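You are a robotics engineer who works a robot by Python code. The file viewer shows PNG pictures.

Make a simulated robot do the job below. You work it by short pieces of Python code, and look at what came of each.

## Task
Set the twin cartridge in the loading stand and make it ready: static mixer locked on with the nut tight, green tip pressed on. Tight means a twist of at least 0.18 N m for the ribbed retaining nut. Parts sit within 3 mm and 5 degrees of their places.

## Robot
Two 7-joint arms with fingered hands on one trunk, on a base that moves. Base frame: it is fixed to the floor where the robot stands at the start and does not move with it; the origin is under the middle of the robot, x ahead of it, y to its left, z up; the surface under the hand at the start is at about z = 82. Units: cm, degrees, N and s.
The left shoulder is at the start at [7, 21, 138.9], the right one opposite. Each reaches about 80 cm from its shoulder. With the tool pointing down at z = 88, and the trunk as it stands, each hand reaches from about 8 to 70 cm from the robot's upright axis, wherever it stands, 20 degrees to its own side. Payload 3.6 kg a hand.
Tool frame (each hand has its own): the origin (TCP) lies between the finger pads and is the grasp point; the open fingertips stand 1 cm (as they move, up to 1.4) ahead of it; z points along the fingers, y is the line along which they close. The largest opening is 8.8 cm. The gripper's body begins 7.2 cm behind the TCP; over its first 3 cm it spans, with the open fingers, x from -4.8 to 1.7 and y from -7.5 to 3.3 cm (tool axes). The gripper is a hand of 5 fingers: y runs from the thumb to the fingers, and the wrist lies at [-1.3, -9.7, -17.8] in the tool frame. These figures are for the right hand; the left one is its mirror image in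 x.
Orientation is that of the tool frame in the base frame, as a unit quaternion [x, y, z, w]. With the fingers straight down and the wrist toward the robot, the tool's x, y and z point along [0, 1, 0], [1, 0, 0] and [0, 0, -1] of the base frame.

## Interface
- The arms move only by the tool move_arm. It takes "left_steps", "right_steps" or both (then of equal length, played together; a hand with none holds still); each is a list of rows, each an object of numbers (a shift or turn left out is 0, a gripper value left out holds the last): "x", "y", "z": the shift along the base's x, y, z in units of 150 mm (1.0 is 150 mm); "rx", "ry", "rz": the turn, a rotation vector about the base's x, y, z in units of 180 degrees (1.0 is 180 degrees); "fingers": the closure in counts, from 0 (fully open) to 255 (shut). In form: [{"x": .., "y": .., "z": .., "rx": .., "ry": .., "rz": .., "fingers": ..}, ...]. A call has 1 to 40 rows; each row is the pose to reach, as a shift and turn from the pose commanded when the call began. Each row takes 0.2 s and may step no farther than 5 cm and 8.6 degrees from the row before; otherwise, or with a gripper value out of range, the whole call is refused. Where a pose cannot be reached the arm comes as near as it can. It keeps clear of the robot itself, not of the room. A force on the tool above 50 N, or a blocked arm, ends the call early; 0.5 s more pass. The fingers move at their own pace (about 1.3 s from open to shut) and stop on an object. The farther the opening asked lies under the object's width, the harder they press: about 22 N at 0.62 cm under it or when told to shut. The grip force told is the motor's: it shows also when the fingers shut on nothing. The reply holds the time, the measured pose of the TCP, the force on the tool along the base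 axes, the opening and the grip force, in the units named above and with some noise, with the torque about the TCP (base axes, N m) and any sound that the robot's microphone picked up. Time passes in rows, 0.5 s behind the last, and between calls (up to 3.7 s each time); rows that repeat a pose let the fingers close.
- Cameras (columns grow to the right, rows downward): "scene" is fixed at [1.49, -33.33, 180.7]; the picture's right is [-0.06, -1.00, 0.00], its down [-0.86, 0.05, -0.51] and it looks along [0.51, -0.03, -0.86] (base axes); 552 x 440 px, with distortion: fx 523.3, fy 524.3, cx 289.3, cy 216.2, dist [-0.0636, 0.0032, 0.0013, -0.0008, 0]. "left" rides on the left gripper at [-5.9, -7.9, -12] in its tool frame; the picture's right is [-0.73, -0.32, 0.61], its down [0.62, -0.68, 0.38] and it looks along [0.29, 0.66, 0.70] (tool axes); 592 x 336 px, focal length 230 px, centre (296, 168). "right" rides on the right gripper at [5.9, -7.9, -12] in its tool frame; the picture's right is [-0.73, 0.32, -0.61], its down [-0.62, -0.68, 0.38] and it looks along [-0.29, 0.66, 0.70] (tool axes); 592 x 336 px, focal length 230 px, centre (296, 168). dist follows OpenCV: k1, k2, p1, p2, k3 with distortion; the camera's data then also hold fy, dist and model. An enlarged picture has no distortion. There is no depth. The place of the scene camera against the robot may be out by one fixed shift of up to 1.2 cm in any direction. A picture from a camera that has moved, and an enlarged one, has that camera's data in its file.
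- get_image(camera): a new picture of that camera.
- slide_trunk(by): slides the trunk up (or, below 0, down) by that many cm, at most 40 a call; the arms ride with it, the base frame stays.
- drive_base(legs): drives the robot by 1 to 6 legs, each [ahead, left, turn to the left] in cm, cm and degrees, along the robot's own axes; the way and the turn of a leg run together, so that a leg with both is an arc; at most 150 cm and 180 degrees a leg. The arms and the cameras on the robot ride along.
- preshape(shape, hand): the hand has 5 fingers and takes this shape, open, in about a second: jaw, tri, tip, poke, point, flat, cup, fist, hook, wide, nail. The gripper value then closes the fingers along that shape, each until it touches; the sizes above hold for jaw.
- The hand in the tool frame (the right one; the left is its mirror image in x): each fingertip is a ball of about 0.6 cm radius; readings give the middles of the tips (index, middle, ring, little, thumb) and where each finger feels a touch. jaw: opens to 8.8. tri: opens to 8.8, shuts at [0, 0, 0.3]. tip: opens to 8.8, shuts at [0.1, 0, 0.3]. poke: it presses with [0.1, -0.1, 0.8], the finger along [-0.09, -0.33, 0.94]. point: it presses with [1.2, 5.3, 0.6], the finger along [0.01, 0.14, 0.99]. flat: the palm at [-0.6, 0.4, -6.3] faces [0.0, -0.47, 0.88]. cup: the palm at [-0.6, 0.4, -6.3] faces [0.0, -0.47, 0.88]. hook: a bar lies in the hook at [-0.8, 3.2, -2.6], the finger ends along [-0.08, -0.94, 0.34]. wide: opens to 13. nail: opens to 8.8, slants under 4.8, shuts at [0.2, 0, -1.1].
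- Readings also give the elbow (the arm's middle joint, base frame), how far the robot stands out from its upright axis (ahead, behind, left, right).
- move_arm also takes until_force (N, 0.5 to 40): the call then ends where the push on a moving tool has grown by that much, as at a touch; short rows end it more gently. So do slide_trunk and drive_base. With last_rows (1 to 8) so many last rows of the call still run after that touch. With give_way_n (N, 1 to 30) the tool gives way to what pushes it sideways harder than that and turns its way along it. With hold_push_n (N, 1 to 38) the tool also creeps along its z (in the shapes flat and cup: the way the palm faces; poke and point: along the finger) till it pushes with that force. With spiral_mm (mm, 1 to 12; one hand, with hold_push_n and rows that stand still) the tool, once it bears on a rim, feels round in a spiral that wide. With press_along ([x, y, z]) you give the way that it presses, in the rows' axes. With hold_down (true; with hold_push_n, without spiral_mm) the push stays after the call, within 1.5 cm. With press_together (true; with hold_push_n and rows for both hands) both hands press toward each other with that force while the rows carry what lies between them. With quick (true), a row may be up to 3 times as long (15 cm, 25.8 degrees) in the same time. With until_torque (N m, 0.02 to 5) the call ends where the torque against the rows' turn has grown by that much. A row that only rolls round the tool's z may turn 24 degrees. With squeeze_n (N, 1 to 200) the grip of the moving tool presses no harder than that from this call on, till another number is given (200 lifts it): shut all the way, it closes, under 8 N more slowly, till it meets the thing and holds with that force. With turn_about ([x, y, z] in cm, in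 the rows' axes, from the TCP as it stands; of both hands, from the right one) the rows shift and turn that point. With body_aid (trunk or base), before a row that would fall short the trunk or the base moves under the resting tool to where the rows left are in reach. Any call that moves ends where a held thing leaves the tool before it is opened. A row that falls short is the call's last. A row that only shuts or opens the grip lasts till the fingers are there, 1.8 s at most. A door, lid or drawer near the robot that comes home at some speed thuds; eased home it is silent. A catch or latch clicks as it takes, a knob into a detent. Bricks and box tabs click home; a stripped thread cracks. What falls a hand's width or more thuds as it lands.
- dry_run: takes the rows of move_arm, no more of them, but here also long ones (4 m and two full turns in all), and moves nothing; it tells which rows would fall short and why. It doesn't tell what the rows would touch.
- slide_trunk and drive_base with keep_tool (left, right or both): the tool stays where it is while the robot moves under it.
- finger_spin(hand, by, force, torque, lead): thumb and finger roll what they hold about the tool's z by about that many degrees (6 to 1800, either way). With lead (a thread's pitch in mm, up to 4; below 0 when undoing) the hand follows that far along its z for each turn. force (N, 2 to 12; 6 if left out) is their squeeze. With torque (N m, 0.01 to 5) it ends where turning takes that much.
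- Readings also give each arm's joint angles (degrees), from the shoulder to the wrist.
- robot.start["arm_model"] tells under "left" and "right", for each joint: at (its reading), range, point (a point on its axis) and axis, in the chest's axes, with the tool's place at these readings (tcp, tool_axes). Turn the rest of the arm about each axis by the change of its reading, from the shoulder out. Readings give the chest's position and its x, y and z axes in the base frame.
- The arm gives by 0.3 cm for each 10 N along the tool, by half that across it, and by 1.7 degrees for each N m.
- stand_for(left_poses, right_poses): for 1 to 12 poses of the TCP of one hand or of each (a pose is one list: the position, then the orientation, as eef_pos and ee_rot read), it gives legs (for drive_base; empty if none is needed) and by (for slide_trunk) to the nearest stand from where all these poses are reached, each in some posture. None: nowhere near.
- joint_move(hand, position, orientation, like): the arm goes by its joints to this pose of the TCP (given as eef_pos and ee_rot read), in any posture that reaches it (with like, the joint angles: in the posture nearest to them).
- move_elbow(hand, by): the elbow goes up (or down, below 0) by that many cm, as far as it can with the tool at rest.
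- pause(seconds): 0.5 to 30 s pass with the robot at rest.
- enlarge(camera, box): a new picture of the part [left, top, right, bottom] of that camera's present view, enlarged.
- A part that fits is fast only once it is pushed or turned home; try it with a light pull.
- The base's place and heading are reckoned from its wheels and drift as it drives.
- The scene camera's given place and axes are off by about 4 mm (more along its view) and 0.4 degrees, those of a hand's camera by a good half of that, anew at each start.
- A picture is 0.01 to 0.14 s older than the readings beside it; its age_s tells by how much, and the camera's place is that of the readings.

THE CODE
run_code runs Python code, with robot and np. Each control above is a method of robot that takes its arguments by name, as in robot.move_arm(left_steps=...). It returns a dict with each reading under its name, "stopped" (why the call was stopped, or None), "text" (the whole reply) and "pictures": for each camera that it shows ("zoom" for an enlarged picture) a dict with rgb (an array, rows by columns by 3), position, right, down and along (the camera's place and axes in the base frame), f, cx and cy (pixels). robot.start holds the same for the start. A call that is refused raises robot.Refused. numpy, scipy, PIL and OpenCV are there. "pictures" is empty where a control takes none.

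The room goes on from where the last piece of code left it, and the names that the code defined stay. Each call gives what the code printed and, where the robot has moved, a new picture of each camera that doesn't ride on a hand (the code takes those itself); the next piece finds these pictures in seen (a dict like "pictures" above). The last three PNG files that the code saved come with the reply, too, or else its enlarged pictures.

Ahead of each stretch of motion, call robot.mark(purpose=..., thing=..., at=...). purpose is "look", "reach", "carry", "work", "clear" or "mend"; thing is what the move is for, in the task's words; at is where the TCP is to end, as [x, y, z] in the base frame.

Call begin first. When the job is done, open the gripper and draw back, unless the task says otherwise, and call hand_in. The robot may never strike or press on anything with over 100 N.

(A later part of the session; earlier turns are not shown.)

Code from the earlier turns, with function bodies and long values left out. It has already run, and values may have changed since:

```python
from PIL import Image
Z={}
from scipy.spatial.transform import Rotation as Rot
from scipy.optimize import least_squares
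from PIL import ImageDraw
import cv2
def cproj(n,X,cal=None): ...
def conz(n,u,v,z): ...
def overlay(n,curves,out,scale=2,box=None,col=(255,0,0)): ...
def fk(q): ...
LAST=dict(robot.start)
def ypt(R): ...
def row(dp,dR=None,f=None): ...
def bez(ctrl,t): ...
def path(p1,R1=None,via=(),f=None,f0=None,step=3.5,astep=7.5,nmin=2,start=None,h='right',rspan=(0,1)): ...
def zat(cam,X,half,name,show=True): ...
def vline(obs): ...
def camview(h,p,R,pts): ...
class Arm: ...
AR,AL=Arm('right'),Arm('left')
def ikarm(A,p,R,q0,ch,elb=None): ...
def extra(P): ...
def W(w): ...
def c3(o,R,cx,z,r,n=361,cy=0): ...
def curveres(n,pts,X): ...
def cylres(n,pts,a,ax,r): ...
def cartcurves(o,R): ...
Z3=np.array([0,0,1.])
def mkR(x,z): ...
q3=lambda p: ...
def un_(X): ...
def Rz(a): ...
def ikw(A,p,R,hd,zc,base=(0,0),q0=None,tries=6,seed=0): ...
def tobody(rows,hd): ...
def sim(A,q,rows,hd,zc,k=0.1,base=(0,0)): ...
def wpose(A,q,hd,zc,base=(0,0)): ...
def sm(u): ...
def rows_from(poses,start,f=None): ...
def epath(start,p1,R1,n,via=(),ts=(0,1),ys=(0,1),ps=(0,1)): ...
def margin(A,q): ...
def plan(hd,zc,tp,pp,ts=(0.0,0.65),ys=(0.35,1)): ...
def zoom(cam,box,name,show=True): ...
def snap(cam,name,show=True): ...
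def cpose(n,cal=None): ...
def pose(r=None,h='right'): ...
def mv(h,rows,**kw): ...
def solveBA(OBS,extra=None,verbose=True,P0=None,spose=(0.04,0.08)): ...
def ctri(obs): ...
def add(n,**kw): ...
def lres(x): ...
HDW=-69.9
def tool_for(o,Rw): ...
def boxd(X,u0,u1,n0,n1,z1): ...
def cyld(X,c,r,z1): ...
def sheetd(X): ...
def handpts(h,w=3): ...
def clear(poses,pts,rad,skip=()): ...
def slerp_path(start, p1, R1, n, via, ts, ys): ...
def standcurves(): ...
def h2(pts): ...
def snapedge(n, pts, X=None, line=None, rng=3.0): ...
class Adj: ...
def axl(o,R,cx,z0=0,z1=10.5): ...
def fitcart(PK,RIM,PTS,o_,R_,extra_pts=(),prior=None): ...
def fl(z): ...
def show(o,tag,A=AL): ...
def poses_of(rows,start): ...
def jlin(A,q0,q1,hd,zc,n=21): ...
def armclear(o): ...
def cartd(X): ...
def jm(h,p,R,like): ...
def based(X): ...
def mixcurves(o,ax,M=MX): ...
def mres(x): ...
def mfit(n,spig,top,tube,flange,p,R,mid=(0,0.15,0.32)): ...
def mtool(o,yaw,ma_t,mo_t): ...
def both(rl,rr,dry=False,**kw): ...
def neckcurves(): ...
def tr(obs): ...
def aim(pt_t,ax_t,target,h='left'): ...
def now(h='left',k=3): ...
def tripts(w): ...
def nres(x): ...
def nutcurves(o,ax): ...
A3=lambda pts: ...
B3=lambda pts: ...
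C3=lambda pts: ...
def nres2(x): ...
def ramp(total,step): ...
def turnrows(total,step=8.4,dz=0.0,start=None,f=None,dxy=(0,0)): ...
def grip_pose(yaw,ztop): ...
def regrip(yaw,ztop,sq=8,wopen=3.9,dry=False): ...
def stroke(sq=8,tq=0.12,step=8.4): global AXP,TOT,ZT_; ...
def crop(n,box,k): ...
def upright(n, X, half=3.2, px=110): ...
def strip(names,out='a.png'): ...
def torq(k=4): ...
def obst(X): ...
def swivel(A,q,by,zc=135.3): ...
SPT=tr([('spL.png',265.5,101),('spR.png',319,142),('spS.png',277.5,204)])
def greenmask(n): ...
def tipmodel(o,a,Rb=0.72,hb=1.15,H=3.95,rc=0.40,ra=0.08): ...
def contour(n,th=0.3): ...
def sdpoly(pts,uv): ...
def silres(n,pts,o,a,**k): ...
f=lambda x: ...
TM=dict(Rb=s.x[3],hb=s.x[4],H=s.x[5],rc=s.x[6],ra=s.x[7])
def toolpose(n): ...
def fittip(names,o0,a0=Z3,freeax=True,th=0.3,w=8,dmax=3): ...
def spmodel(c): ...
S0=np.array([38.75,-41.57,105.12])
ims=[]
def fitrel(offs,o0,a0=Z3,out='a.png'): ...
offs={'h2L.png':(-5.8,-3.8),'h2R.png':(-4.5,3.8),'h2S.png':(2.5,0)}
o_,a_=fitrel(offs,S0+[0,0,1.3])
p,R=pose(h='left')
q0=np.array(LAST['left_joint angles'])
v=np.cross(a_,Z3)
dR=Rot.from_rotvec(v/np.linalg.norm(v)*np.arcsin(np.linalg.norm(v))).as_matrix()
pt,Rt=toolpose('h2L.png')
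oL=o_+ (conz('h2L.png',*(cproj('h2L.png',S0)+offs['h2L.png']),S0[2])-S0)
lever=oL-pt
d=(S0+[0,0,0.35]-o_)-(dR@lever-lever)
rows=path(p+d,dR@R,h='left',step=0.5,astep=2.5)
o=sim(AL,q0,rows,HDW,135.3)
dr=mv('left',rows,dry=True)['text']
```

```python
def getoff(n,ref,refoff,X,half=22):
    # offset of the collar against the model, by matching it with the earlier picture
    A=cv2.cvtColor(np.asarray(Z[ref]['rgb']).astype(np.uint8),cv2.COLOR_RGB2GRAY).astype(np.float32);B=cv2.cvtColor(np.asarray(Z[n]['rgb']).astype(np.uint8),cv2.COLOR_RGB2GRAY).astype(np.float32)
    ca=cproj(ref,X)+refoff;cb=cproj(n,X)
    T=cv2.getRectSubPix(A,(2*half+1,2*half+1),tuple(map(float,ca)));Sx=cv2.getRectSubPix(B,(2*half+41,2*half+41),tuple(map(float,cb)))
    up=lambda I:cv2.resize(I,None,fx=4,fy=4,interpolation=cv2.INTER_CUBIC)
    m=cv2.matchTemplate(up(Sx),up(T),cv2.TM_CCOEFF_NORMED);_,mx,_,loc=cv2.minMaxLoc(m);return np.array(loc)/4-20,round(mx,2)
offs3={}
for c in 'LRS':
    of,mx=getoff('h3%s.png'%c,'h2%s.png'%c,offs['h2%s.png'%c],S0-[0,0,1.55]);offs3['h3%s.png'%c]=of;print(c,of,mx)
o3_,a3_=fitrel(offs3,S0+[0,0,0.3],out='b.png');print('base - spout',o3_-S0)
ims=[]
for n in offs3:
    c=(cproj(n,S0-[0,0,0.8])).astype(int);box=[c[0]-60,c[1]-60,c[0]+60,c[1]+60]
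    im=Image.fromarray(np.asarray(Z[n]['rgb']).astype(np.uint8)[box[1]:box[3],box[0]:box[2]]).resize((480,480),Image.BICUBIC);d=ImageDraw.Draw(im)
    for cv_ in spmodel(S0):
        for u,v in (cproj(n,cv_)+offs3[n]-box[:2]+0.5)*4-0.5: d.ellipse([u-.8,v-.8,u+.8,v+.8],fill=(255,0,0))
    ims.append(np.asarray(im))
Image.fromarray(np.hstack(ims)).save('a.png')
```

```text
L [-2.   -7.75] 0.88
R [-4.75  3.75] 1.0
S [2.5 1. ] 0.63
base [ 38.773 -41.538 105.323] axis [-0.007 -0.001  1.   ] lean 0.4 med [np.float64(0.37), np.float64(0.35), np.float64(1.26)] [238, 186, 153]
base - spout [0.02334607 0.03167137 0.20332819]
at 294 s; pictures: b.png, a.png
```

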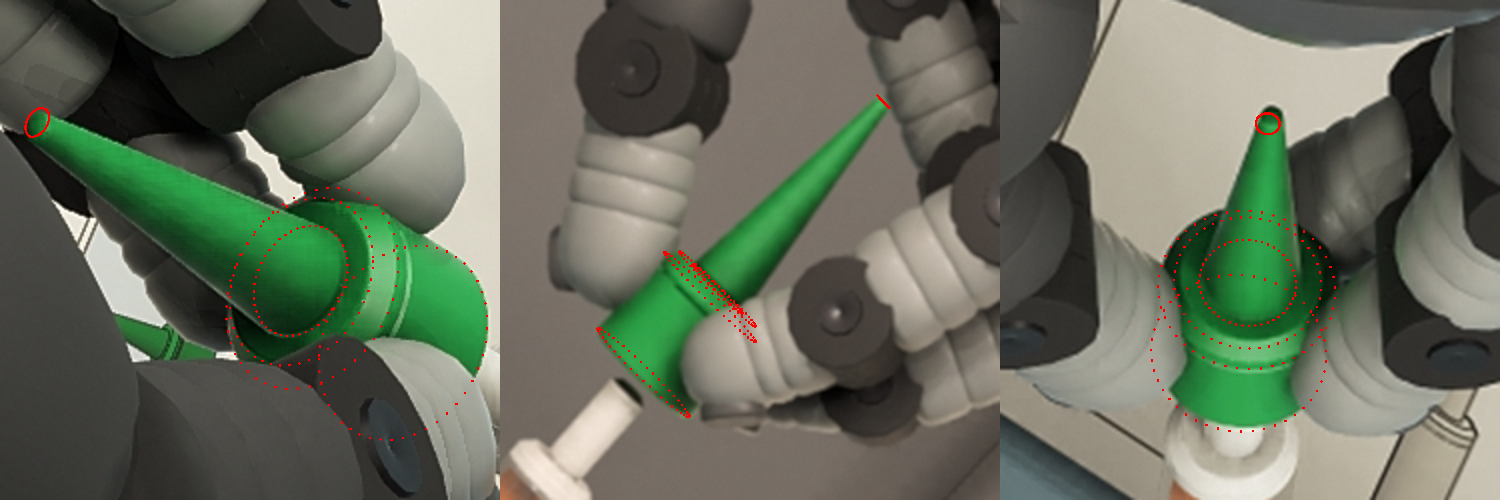

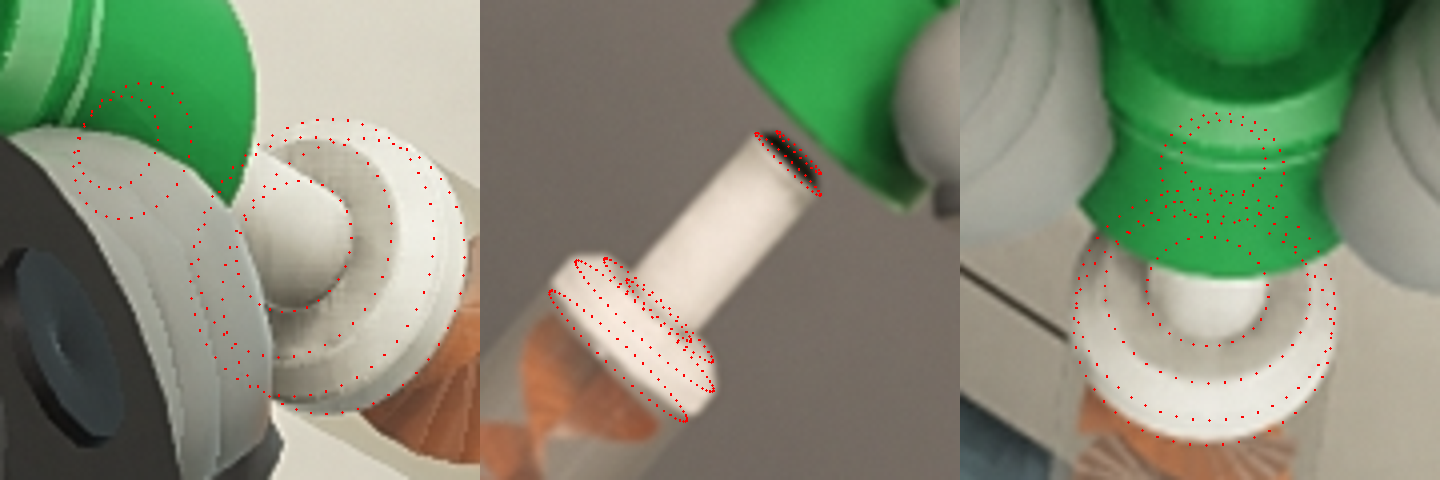

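```python
p,R=pose(h='left');z_hover=now(k=6)[0][2];print(z_hover)
robot.mark(purpose='work',thing='green tip',at=(p-[0,0,1.4]).tolist())
rows=[row([-0.02,-0.03,-0.15*i]) for i in range(1,11)]
r=mv('left',rows,until_force=3)
print(now(k=6)[0][2]-z_hover,r['left_fingertips'])
zat('left',SPT+[0,0,0.6],34,'h4L.png');zat('right',SPT+[0,0,0.8],24,'h4R.png');zat('scene',SPT+[0,0,1.6],22,'h4S.png')
```

```text
106.29804857363771
t 295.9 stopped stopped in row 6 (left hand): the force on the tool changed by as much as was asked; the commanded pose now lies on the row's line, as far along as the tool got pos [ 38.73746277 -41.57464243 105.82      ] ypt [-82.29  -2.75   4.51] F [-0.5, 0.4, -0.2] T [0.01, -0.01, 0.01] w 0.76 grip 5.6 q [23.4, 47.0, -28.8, 114.9, 37.6, -68.2, 28.6]
    ['left_touch: [[-0.51, 0.62, 0.27], [0.4, 0.58, 0.33], -, -, [0.01, -0.62, 0.18]]']
-0.4978465238162926 [[-0.63, 0.85, 0.32], [0.71, 0.89, 0.35], [2.15, -0.46, -5.57], [3.08, -0.48, -5.85], [-0.06, -0.97, 0.22]]
at 296 s; pictures: scene, h4L.png, h4R.png, h4S.png
```

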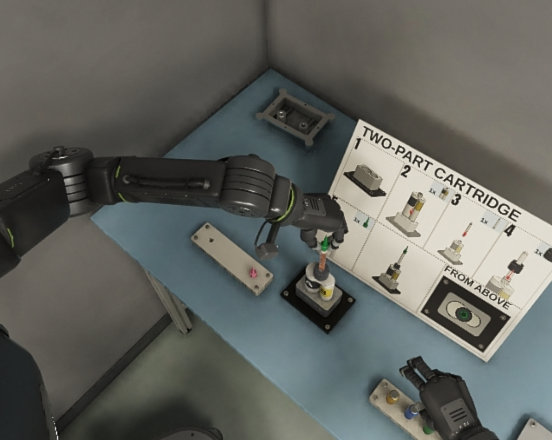

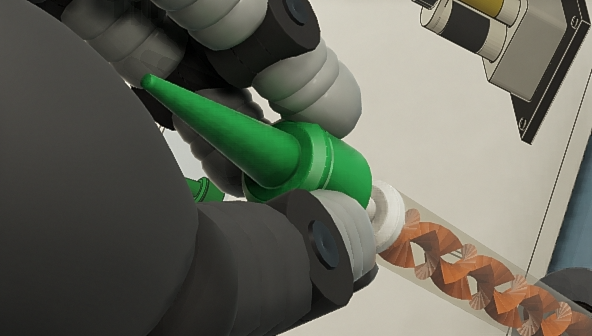

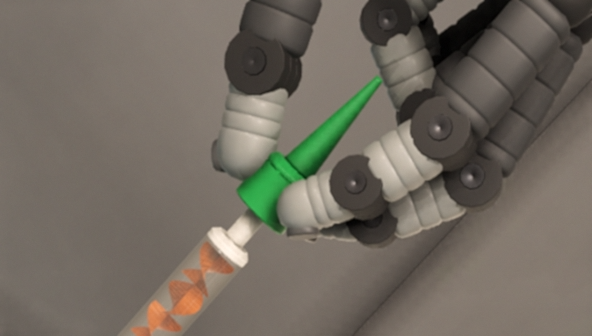

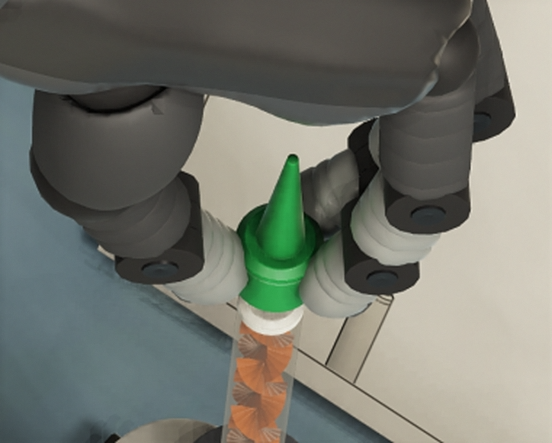

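```python
def check(tag,o0,ref='h2'):
    of={}
    for c in 'LRS':
        o,mx=getoff('%s%s.png'%(tag,c),'%s%s.png'%(ref,c),offs['h2%s.png'%c],S0-[0,0,2.6],half=20);of['%s%s.png'%(tag,c)]=o;print(c,o,mx)
    o,a=fitrel(of,o0,out='b.png');print('base - spout',o-S0);return o,a,of
for t_ in ('h3',): print([getoff('%s%s.png'%(t_,c),'h2%s.png'%c,offs['h2%s.png'%c],S0-[0,0,2.6],half=20) for c in 'LRS'])
o4_,a4_,of4=check('h4',S0-[0,0,0.45])
```

```text
[(array([ -4., -19.]), 0.78), (array([-4.75,  4.  ]), 0.97), (array([2.5, 0. ]), 1.0)]
L [ -5.5 -11.5] 0.77
R [-5.  4.] 0.98
S [2.5 0.5] 0.98
base [ 38.756 -41.545 104.76 ] axis [ 0.023 -0.005  1.   ] lean 1.3 med [np.float64(0.94), np.float64(0.19), np.float64(1.32)] [151, 187, 123]
base - spout [ 0.00624124  0.02479052 -0.36031748]
at 296 s; pictures: b.png
```

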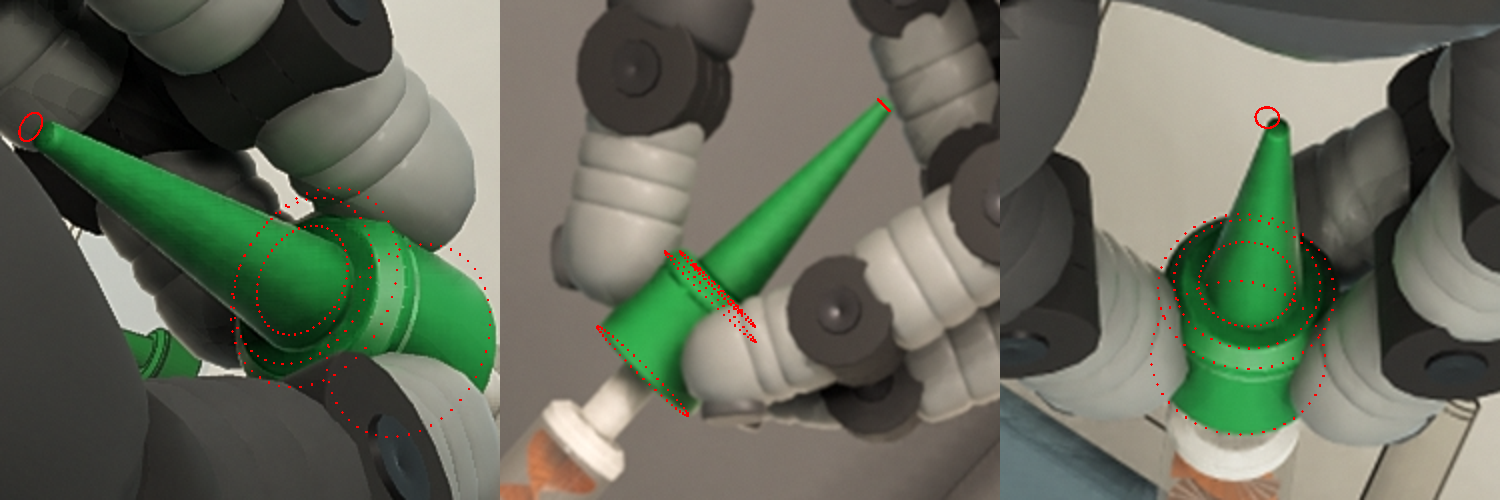

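```python
zoom('scene',[368,235,428,295],'sheet6.png')
im=Image.open('sheet6.png');print(im.size);im.resize((im.size[0]*2,im.size[1]*2),Image.BICUBIC).save('a.png')
snap('left','l2.png')
```

```text
(552, 443)
at 296 s; pictures: sheet6.png, a.png, l2.png
```

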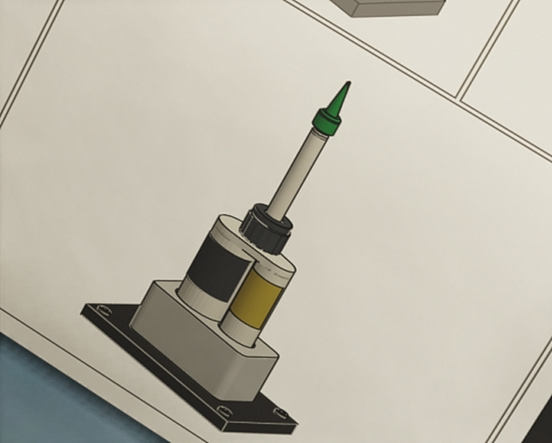

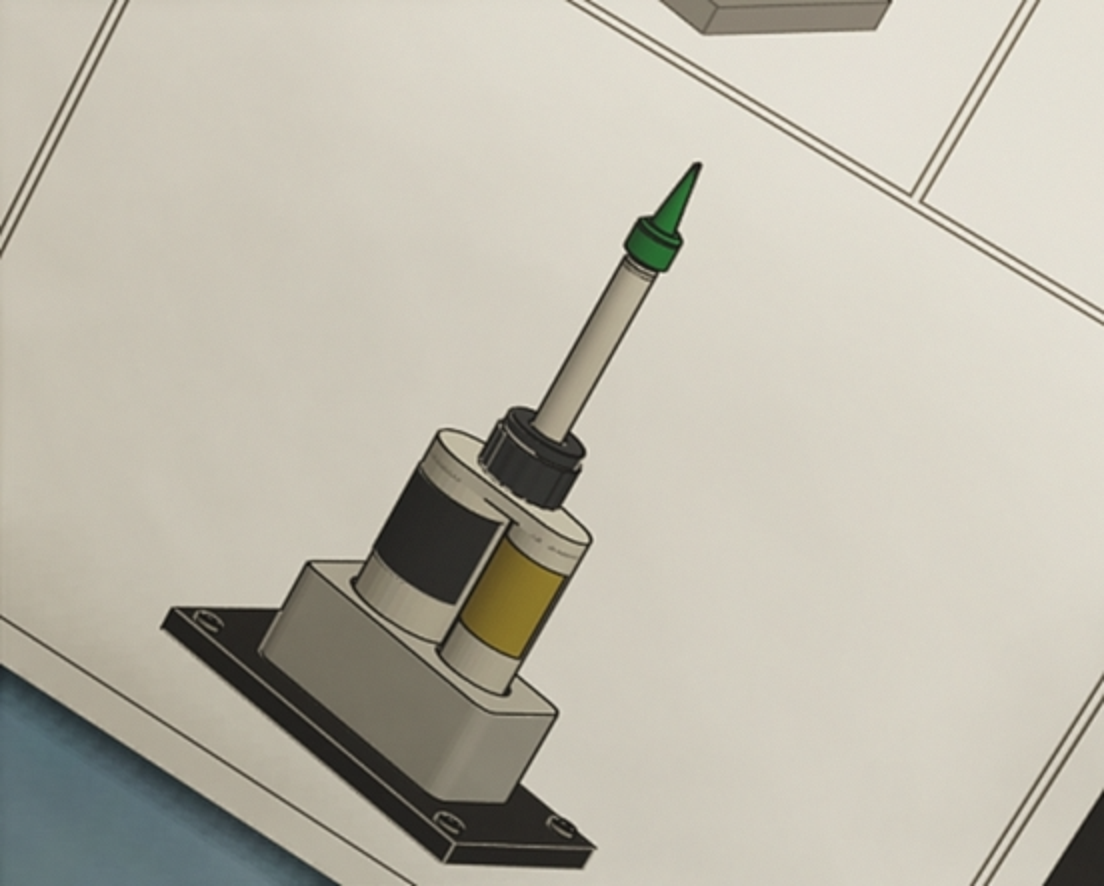

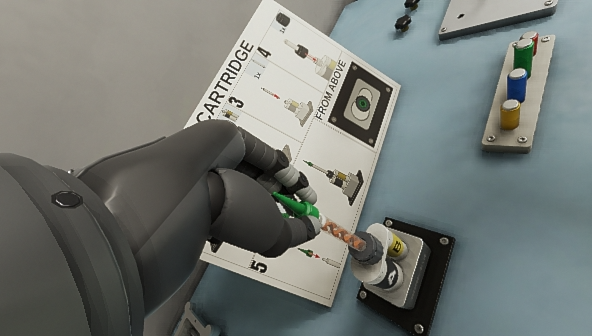

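```python
z_a=now(k=6)[0][2]
rows=[row([0,0,0],None,255)]+[row([0,0,-0.1*i],None,255) for i in range(1,14)]
r=mv('left',rows,until_force=12,squeeze_n=18)
print(now(k=6)[0][2]-z_a,r['left_fingertips'])
zat('left',SPT+[0,0,0.6],34,'h5L.png');zat('right',SPT+[0,0,0.8],24,'h5R.png');zat('scene',SPT+[0,0,1.6],22,'h5S.png')
```

```text
t 299.4 stopped None pos [ 38.76649273 -41.64505025 104.8       ] ypt [-82.29  -2.77   4.74] F [0.1, -0.1, 6.5] T [-0.06, 0.02, -0.05] w 0.6 grip 18.2 q [22.4, 46.7, -29.1, 113.8, 36.7, -66.4, 28.2]
    ['left_touch: [[-0.48, 0.57, 0.31], [0.62, 0.4, 0.18], -, -, [-0.47, -0.32, 0.15]]']
-1.1533283454607215 [[-0.63, 0.85, 0.32], [0.86, 0.27, 0.09], [2.15, -0.46, -5.57], [3.08, -0.48, -5.85], [-0.85, -0.48, 0.07]]
at 299 s; pictures: scene, h5L.png, h5R.png, h5S.png
```

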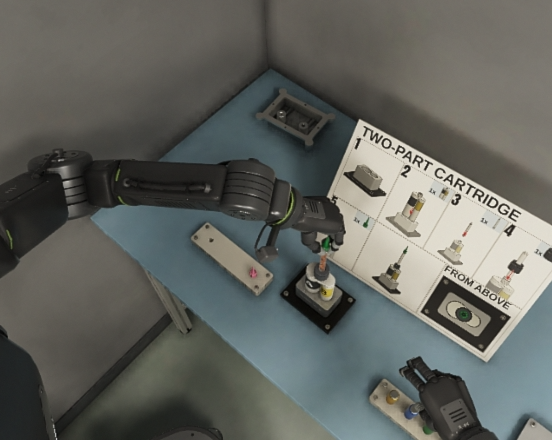

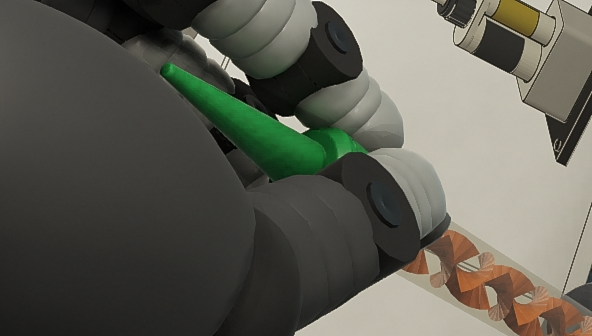

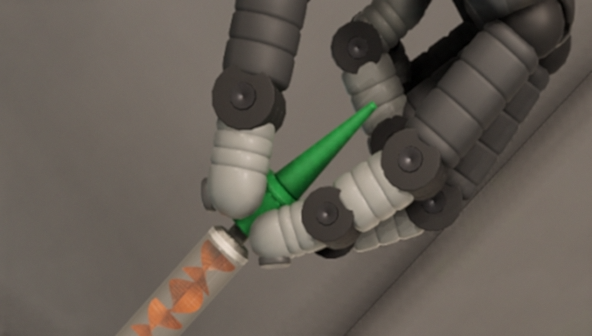

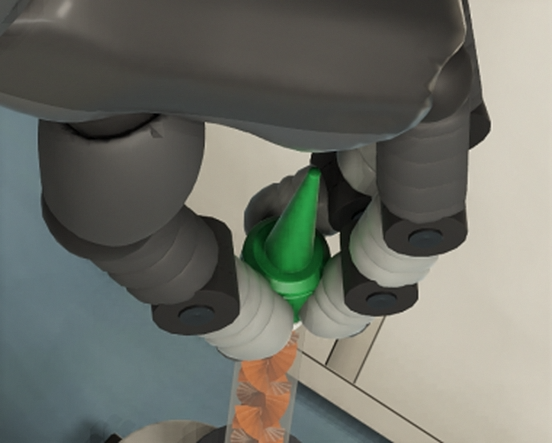

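```python
print(LAST['left_wrist_force'],LAST['left_torque'])
of5={}
for c in 'RS':
    o,mx=getoff('h5%s.png'%c,'h2%s.png'%c,offs['h2%s.png'%c],S0-[0,0,3.0],half=18);of5['h5%s.png'%c]=o;print(c,o,mx)
o5_,a5_=fitrel(of5,S0-[0,0,0.9],np.array([0,-0.1,1]),out='b.png');print(o5_-S0)
zat('right',SPT+[0,0,-0.6],14,'h5R2.png')
im=np.asarray(Z['h5R2.png']['rgb']).astype(float);Image.fromarray((np.clip(im/200,0,1)**0.7*255).astype(np.uint8)).resize((1184,672),Image.BICUBIC).save('a.png')
```

```text
[0.1, -0.1, 6.5] [-0.06, 0.02, -0.05]
R [-2.25  5.  ] 0.82
S [-20.  20.] 0.69
base [ 38.783 -41.952 104.834] axis [ 0.003 -0.098  0.995] lean 5.6 med [np.float64(13.19), np.float64(0.3)] [147, 149]
[ 0.03250763 -0.38236165 -0.28611844]
at 299 s; pictures: b.png, h5R2.png, a.png
```

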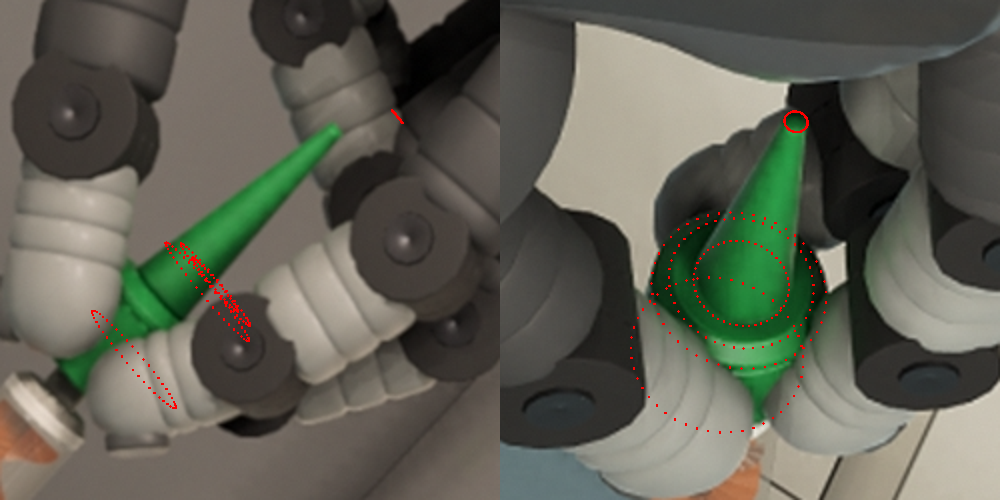

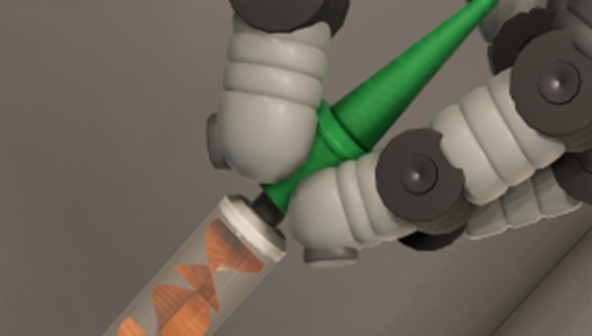

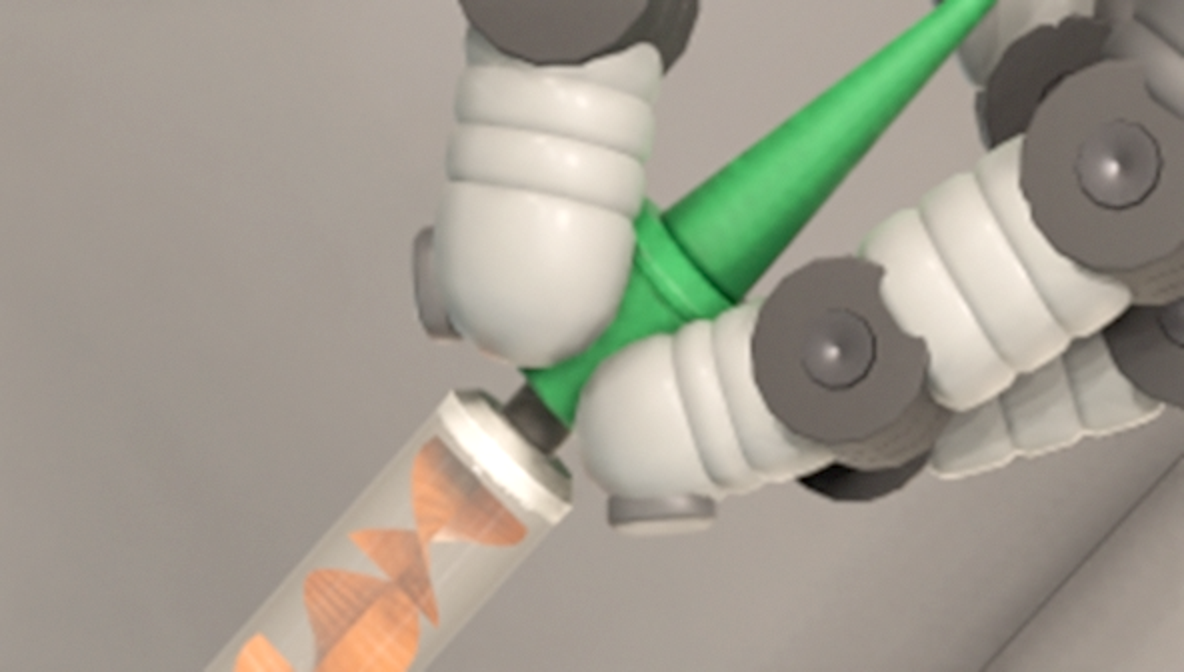

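```python
of5={'h5R.png':np.array([-3.0,4.7]),'h5S.png':np.array([4.0,0.3])}
o5_,a5_=fitrel(of5,S0-[0,0,0.9],np.array([0,-0.1,1]),out='b.png');print(o5_-S0)
print(LAST['text'])
```

```text
base [ 38.736 -41.588 104.309] axis [-0.014 -0.094  0.996] lean 5.4 med [np.float64(0.27), np.float64(0.61)] [151, 152]
[-0.01385883 -0.01794852 -0.81050023]
time_s: 299.4
left_eef_pos: [39.25, -41.03, 104.8]
left_ee_rot: [0.996, 0.075, -0.021, 0.043]
left_wrist_force: [0.1, -0.1, 6.5]
left_torque: [-0.06, 0.02, -0.05]
left_gripper_width: 0.6
left_finger_force: 18.2
left_shape: tri
left_fingertips: [[-0.63, 0.85, 0.32], [0.86, 0.27, 0.09], [2.15, -0.46, -5.57], [3.08, -0.48, -5.85], [-0.85, -0.48, 0.07]]
left_touch: [[-0.48, 0.57, 0.31], [0.62, 0.4, 0.18], -, -, [-0.47, -0.32, 0.15]]
left_joint angles: [22.4, 46.7, -29.1, 113.8, 36.7, -66.4, 28.2]
left_elbow: [45.68, -1.69, 115.88]
right_eef_pos: [16.6, -52.59, 102.15]
right_ee_rot: [0.562, 0.785, 0.212, 0.15]
right_wrist_force: [0.4, 1.1, 0.7]
right_torque: [-0.01, 0.0, 0.01]
right_gripper_width: 4.46
right_finger_force: 0.1
right_shape: tri
right_fingertips: [[0.75, 2.82, 0.36], [-0.69, 2.81, 0.28], [-2.03, -0.65, -4.7], [-3.03, -0.73, -5.22], [-0.04, -2.81, 0.26]]
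right_joint angles: [39.6, 19.0, -35.0, 65.3, 99.5, -69.9, -78.4]
right_elbow: [-17.39, -36.43, 114.13]
left joints allow a turn about the tool's z of: [140.0, -20.0]
trunk travel left (down, up): [-88.9, 5.1]
robot x, y, heading: [0.04, 0.25, -68.9]
stands out: [60.3, 26.7, 50.3, 36.9]
chest position: [0.08, -0.23, 135.31]
chest axes: [[0.3565, -0.9343, -0.0019], [0.9343, 0.3565, -0.0002], [0.0009, -0.0017, 1.0]]
stops so far: 3
at 299 s; pictures: b.png
```

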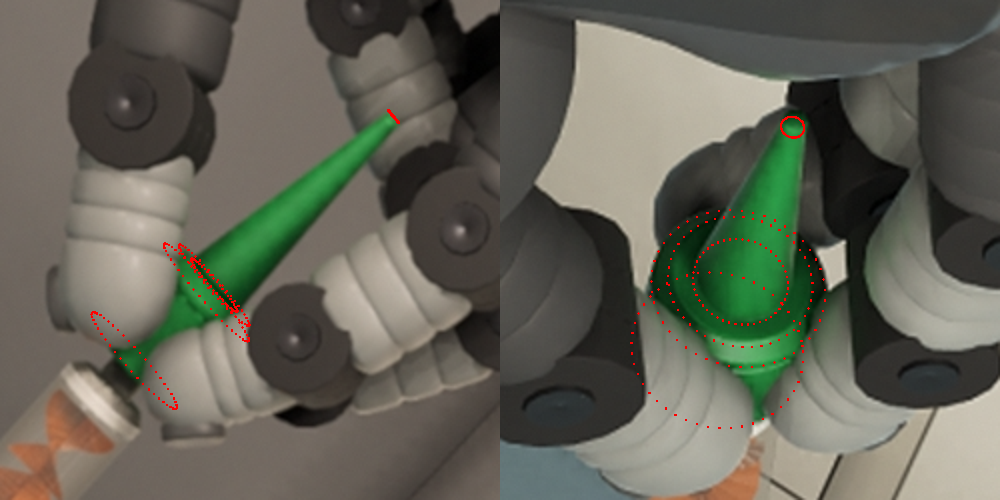

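```python
p,R=pose(h='left')
robot.mark(purpose='mend',thing='green tip',at=(p+[0,0,1.7]).tolist())
rows=[row([0,0,0],None,W(2.2))]+[row([0,0.04*k,z],None,W(2.2)) for k,z in ((0.3,0.4),(0.7,1.1),(1,1.7))]
r=mv('left',rows);print(r['left_fingertips'],now(k=6)[0])
zat('left',SPT+[0,0,0.6],34,'h6L.png');zat('right',SPT+[0,0,0.8],24,'h6R.png');zat('scene',SPT+[0,0,1.6],22,'h6S.png')
```

```text
t 302.4 stopped None pos [ 38.79800972 -41.53547526 106.28      ] ypt [-82.28  -2.64   4.52] F [0.6, 0.3, 0.2] T [0.01, 0.0, 0.02] w 2.12 grip 0.1 q [23.7, 47.2, -28.6, 115.2, 37.9, -68.7, 28.6]
    ['heard: snap']
[[-0.67, 1.73, 0.36], [0.82, 1.77, 0.38], [1.99, -0.55, -4.62], [2.99, -0.67, -5.16], [-0.02, -1.83, 0.28]] [ 38.8170566  -41.53450361 106.28181924]
at 302 s; pictures: scene, h6L.png, h6R.png, h6S.png
```

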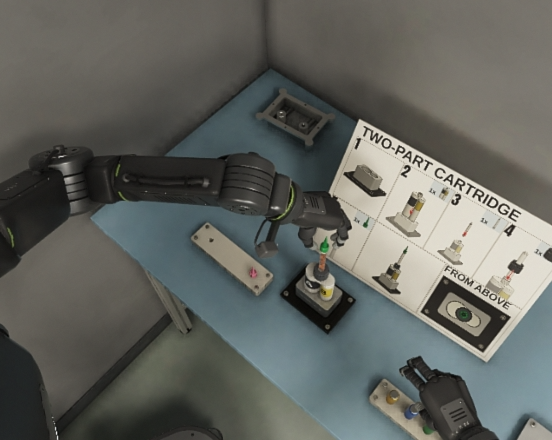

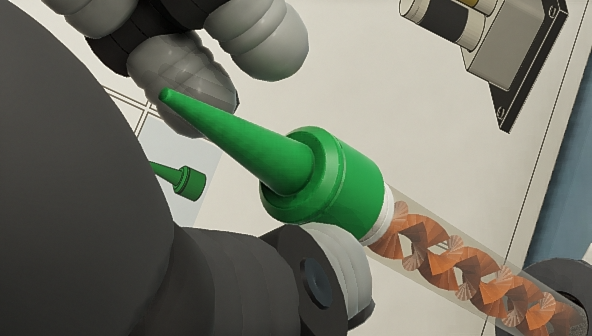

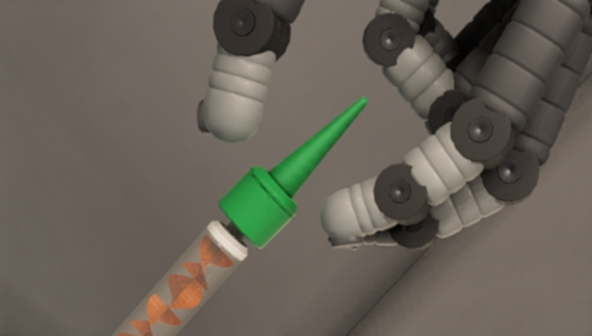

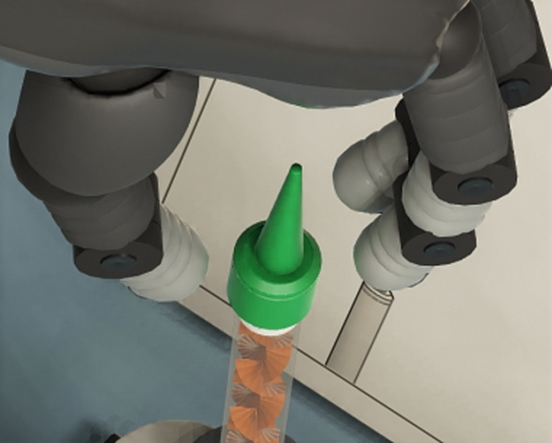

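```python
of6={}
for c in 'RS':
    o,mx=getoff('h6%s.png'%c,'h2%s.png'%c,offs['h2%s.png'%c],S0-[0,0,3.2],half=18);of6['h6%s.png'%c]=o;print(c,o,mx)
o6_,a6_=fitrel(of6,S0-[0,0,0.9],np.array([0,-0.05,1]),out='b.png');print(o6_-S0)
o6L,a6L=fittip(['h6R.png','h6L.png','h6S.png'],o6_)
zat('right',SPT+[0,0,-0.6],14,'h6R2.png')
im=np.asarray(Z['h6R2.png']['rgb']).astype(float);Image.fromarray((np.clip(im/200,0,1)**0.7*255).astype(np.uint8)).resize((1184,672),Image.BICUBIC).save('a.png')
```

```text
R [-5.75 -1.5 ] 0.68
S [1.5  0.75] 0.99
base [ 38.783 -41.562 104.068] axis [ 0.044 -0.054  0.998] lean 4.0 med [np.float64(0.53), np.float64(0.35)] [234, 247]
[ 0.03272667  0.00799477 -1.05203861]
tip base [ 38.74 -41.47 104.03] axis [ 0.042 -0.052  0.998] shifts [-0.28 -0.13  0.11 -0.05] med res 0.31
at 302 s; pictures: b.png, h6R2.png, a.png
```

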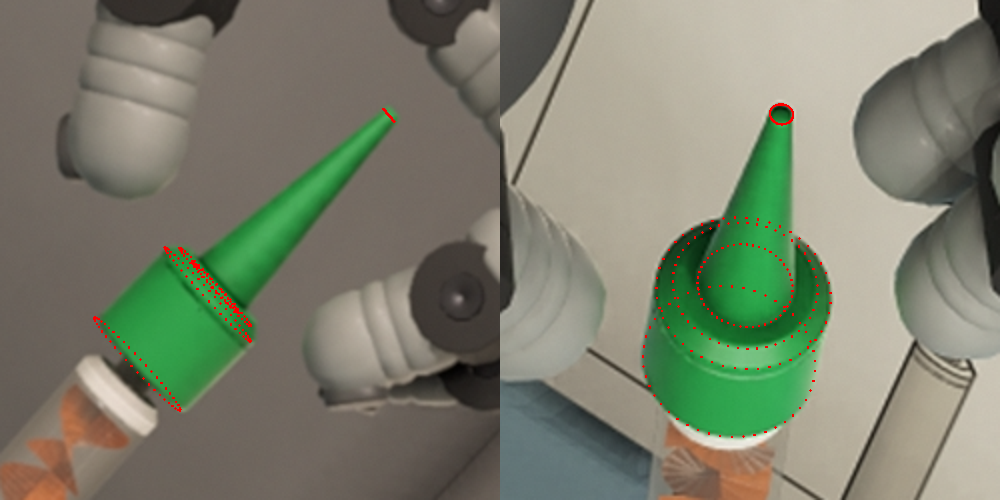

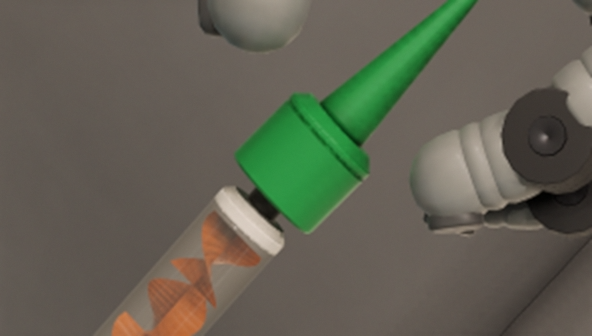

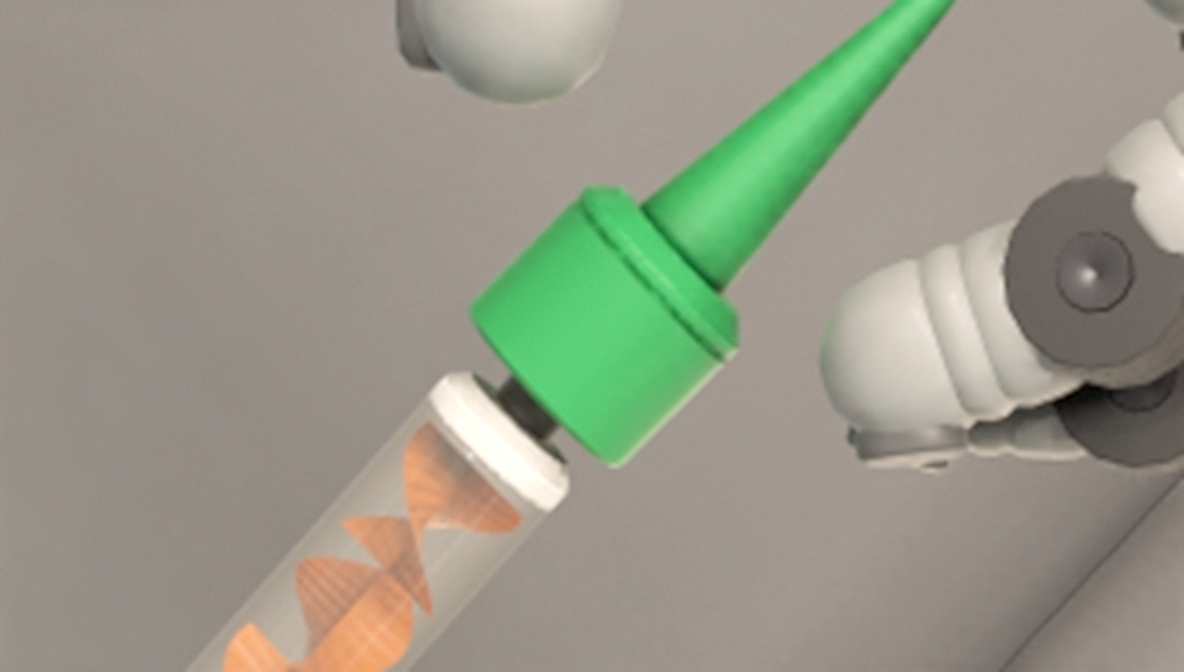

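```python
oL,aL=fittip(['h6L.png','h6R.png','h6S.png'],o6_)
pt,Rt=toolpose('h6L.png');sh=oL+1.2*aL
print('shoulder centre in tool',(Rt.T@(sh-pt)).round(2),'axis in tool',(Rt.T@aL).round(3))
# lean of the mixer tube from its edges in the three views
for n in ('h6L.png','h6R.png','h6S.png'):
    im=np.asarray(Z[n]['rgb']).astype(float)
X_=np.array([38.72,-41.55,102.0])
zat('right',X_,44,'m1R.png',False);zat('scene',X_,30,'m1S.png',False);zat('left',X_+[0,0,2],60,'m1L.png',False)
im=np.hstack([upright(n,X_,9,45)[:,280:530] for n in ('m1R.png','m1S.png','m1L.png')]).astype(float);im=(np.clip(im/220,0,1)**0.8*255).astype(np.uint8);im[::5,125::250]=[255,0,0];Image.fromarray(im).save('a.png')
```

```text
tip base [ 38.91 -41.64 104.22] axis [ 0.043 -0.052  0.998] shifts [-0.28 -0.   -0.05  0.2 ] med res 0.29
shoulder centre in tool [0.16 0.12 0.87] axis in tool [-0.011  0.135 -0.991]
at 302 s; pictures: a.png
```

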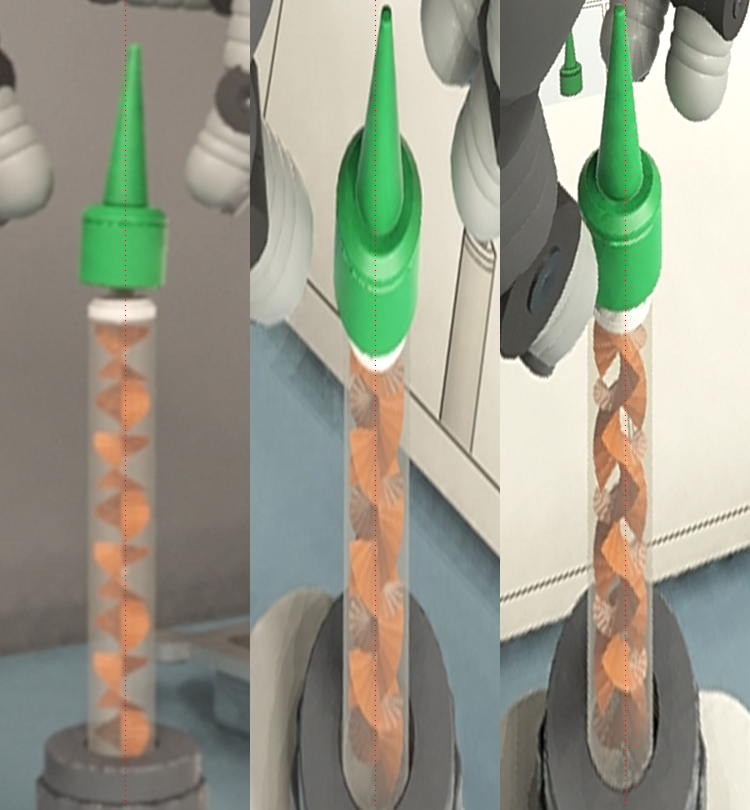

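```python
p,R=pose(h='left');d=-0.1*R[:,1]*[1,1,0]+[0,0,0.2]
robot.mark(purpose='work',thing='green tip',at=(p+d-[0,0,0.6]).tolist())
r=mv('left',[row(d*0.7,None,W(1.4)),row(d,None,W(0.8)),row(d,None,W(0.45)),row(d,None,W(0.45))],squeeze_n=10)
print(r['left_fingertips'],r['left_touch'],now(k=6)[0])
zat('left',SPT+[0,0,0.6],34,'h7L.png');zat('right',SPT+[0,0,0.8],24,'h7R.png');zat('scene',SPT+[0,0,1.6],22,'h7S.png')
```

```text
t 304.0 stopped None pos [ 38.82938855 -41.43589931 106.43      ] ypt [-82.28  -2.64   4.52] F [-0.5, 0.7, 0.5] T [-0.01, 0.0, -0.03] w 0.26 grip 0.0 q [23.7, 47.4, -28.4, 115.6, 38.2, -69.1, 28.7]
    ['left_mean force: [-0.37, 0.01, 0.23]']
Traceback (most recent call last):
  File "code143", line 5, in <module>
    print(r['left_fingertips'],r['left_touch'],now(k=6)[0])
                               ~^^^^^^^^^^^^^^
KeyError: 'left_touch'
at 304 s; pictures: scene
```

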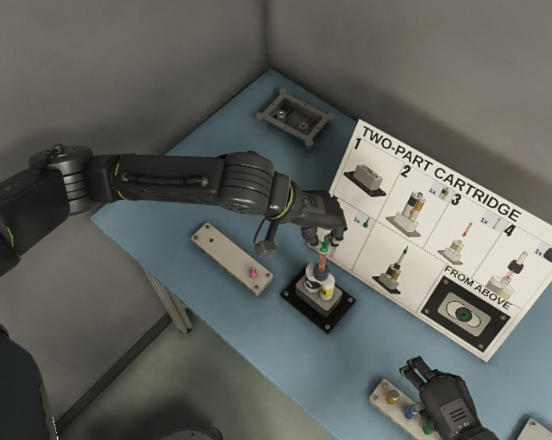

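```python
print(r['left_fingertips'],now(k=6)[0])
zat('left',SPT+[0,0,0.6],34,'h7L.png');zat('right',SPT+[0,0,0.8],24,'h7R.png');zat('scene',SPT+[0,0,1.6],22,'h7S.png')
```

```text
[[-0.72, 0.94, 0.31], [0.84, 0.75, 0.3], [1.99, -0.55, -4.62], [3.02, -0.71, -5.2], [-0.05, -0.89, 0.39]] [ 38.59439568 -41.30020535 106.40325202]
at 304 s; pictures: h7L.png, h7R.png, h7S.png
```

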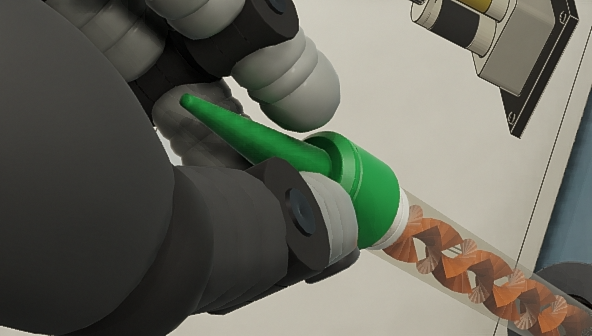

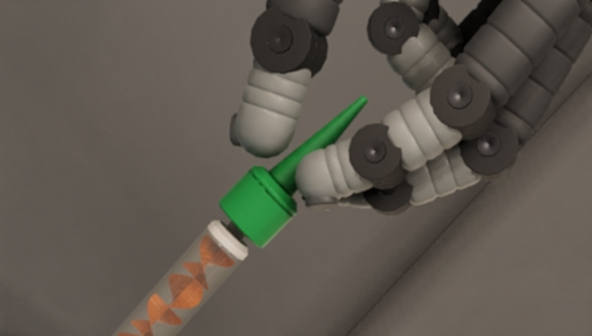

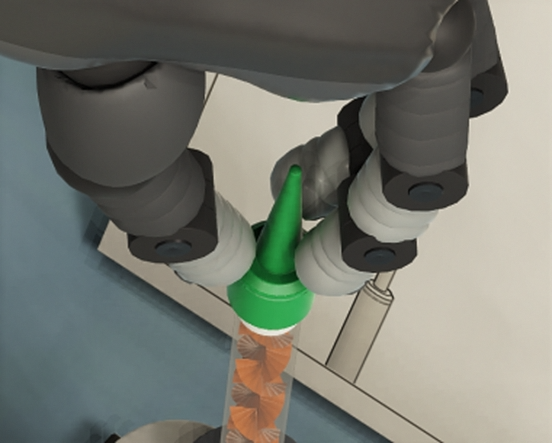

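```python
z_a=now(k=6)[0][2]
rows=[row([0,0,-0.15],None,255),row([0,0,-0.15],None,255)]+[row([0,0,-0.15-0.09*i],None,255) for i in range(1,11)]
r=mv('left',rows,until_force=15,squeeze_n=6)
print(now(k=6)[0][2]-z_a,r['left_fingertips'])
zat('left',SPT+[0,0,0.6],34,'h8L.png');zat('right',SPT+[0,0,0.8],24,'h8R.png');zat('scene',SPT+[0,0,1.6],22,'h8S.png')
```

```text
t 306.7 stopped None pos [ 38.73829179 -41.51464816 106.09      ] ypt [-82.41  -2.67   4.98] F [1.3, 0.6, 12.6] T [-0.04, -0.01, 0.01] w 0.0 grip 6.4 q [23.2, 47.2, -28.5, 115.1, 37.6, -68.0, 28.6]
    ['left_touch: [[-0.39, 0.31, 0.78], [0.32, 0.39, 0.43], -, -, [-0.04, 0.34, 0.2]]']
-0.3402720358274962 [[-0.73, 0.19, 0.27], [0.8, 0.19, 0.2], [2.08, -0.52, -5.54], [3.13, -0.5, -5.99], [-0.01, -0.24, 0.18]]
at 307 s; pictures: scene, h8L.png, h8R.png, h8S.png
```

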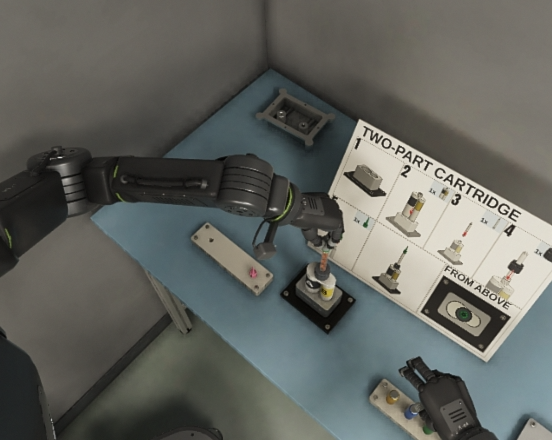

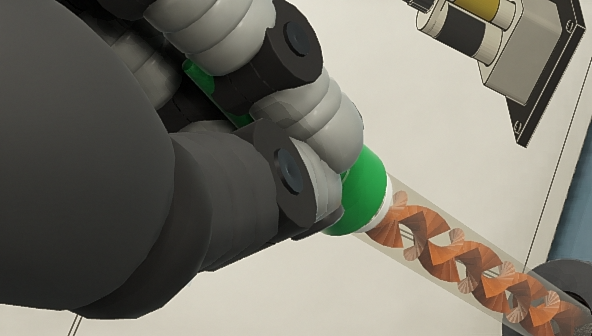

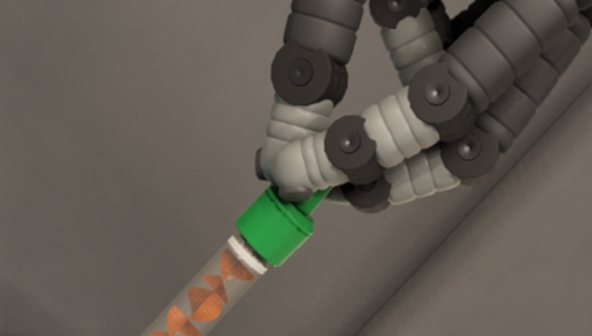

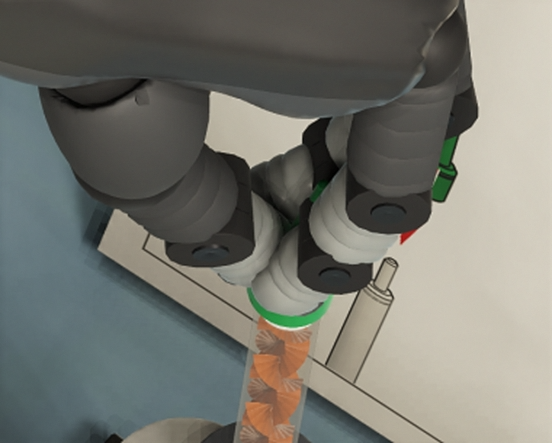

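```python
p,R=pose(h='left');ey=-R[:,1]*[1,1,0];ey/=np.linalg.norm(ey);print(ey)
robot.mark(purpose='clear',thing='green tip',at=(p+ey*1.3+[0,0,4]).tolist())
r=mv('left',[row(ey*a+[0,0,b]) for a,b in ((0.05,0.25),(0.15,0.5),(0.3,0.7),(0.5,0.85),(0.5,0.85),(0.5,0.85))])
print(r['left_fingertips'],now(k=6)[0])
zat('left',SPT+[0,0,0.6],34,'h9L.png');zat('right',SPT+[0,0,0.8],24,'h9R.png');zat('scene',SPT+[0,0,1.6],22,'h9S.png')
```

```text
[-0.1361089   0.99069388 -0.        ]
t 308.0 stopped None pos [ 38.77630273 -40.93511803 106.37      ] ypt [-82.28  -2.63   4.4 ] F [0.3, -0.7, 0.0] T [0.0, -0.04, 0.0] w 0.0 grip 6.3 q [22.6, 48.0, -28.0, 116.6, 38.1, -68.8, 29.2]
    ['left_mean force: [-0.07, 0.28, 0.13]', 'left_touch: [[-0.37, 1.05, -0.86], -, -, -, -]']
[[-0.76, 0.31, 0.14], [0.79, 0.32, 0.19], [2.09, -0.41, -5.53], [3.13, -0.5, -5.99], [0.02, 0.08, 0.01]] [ 38.47922267 -40.8123914  106.26994501]
at 308 s; pictures: scene, h9L.png, h9R.png, h9S.png
```

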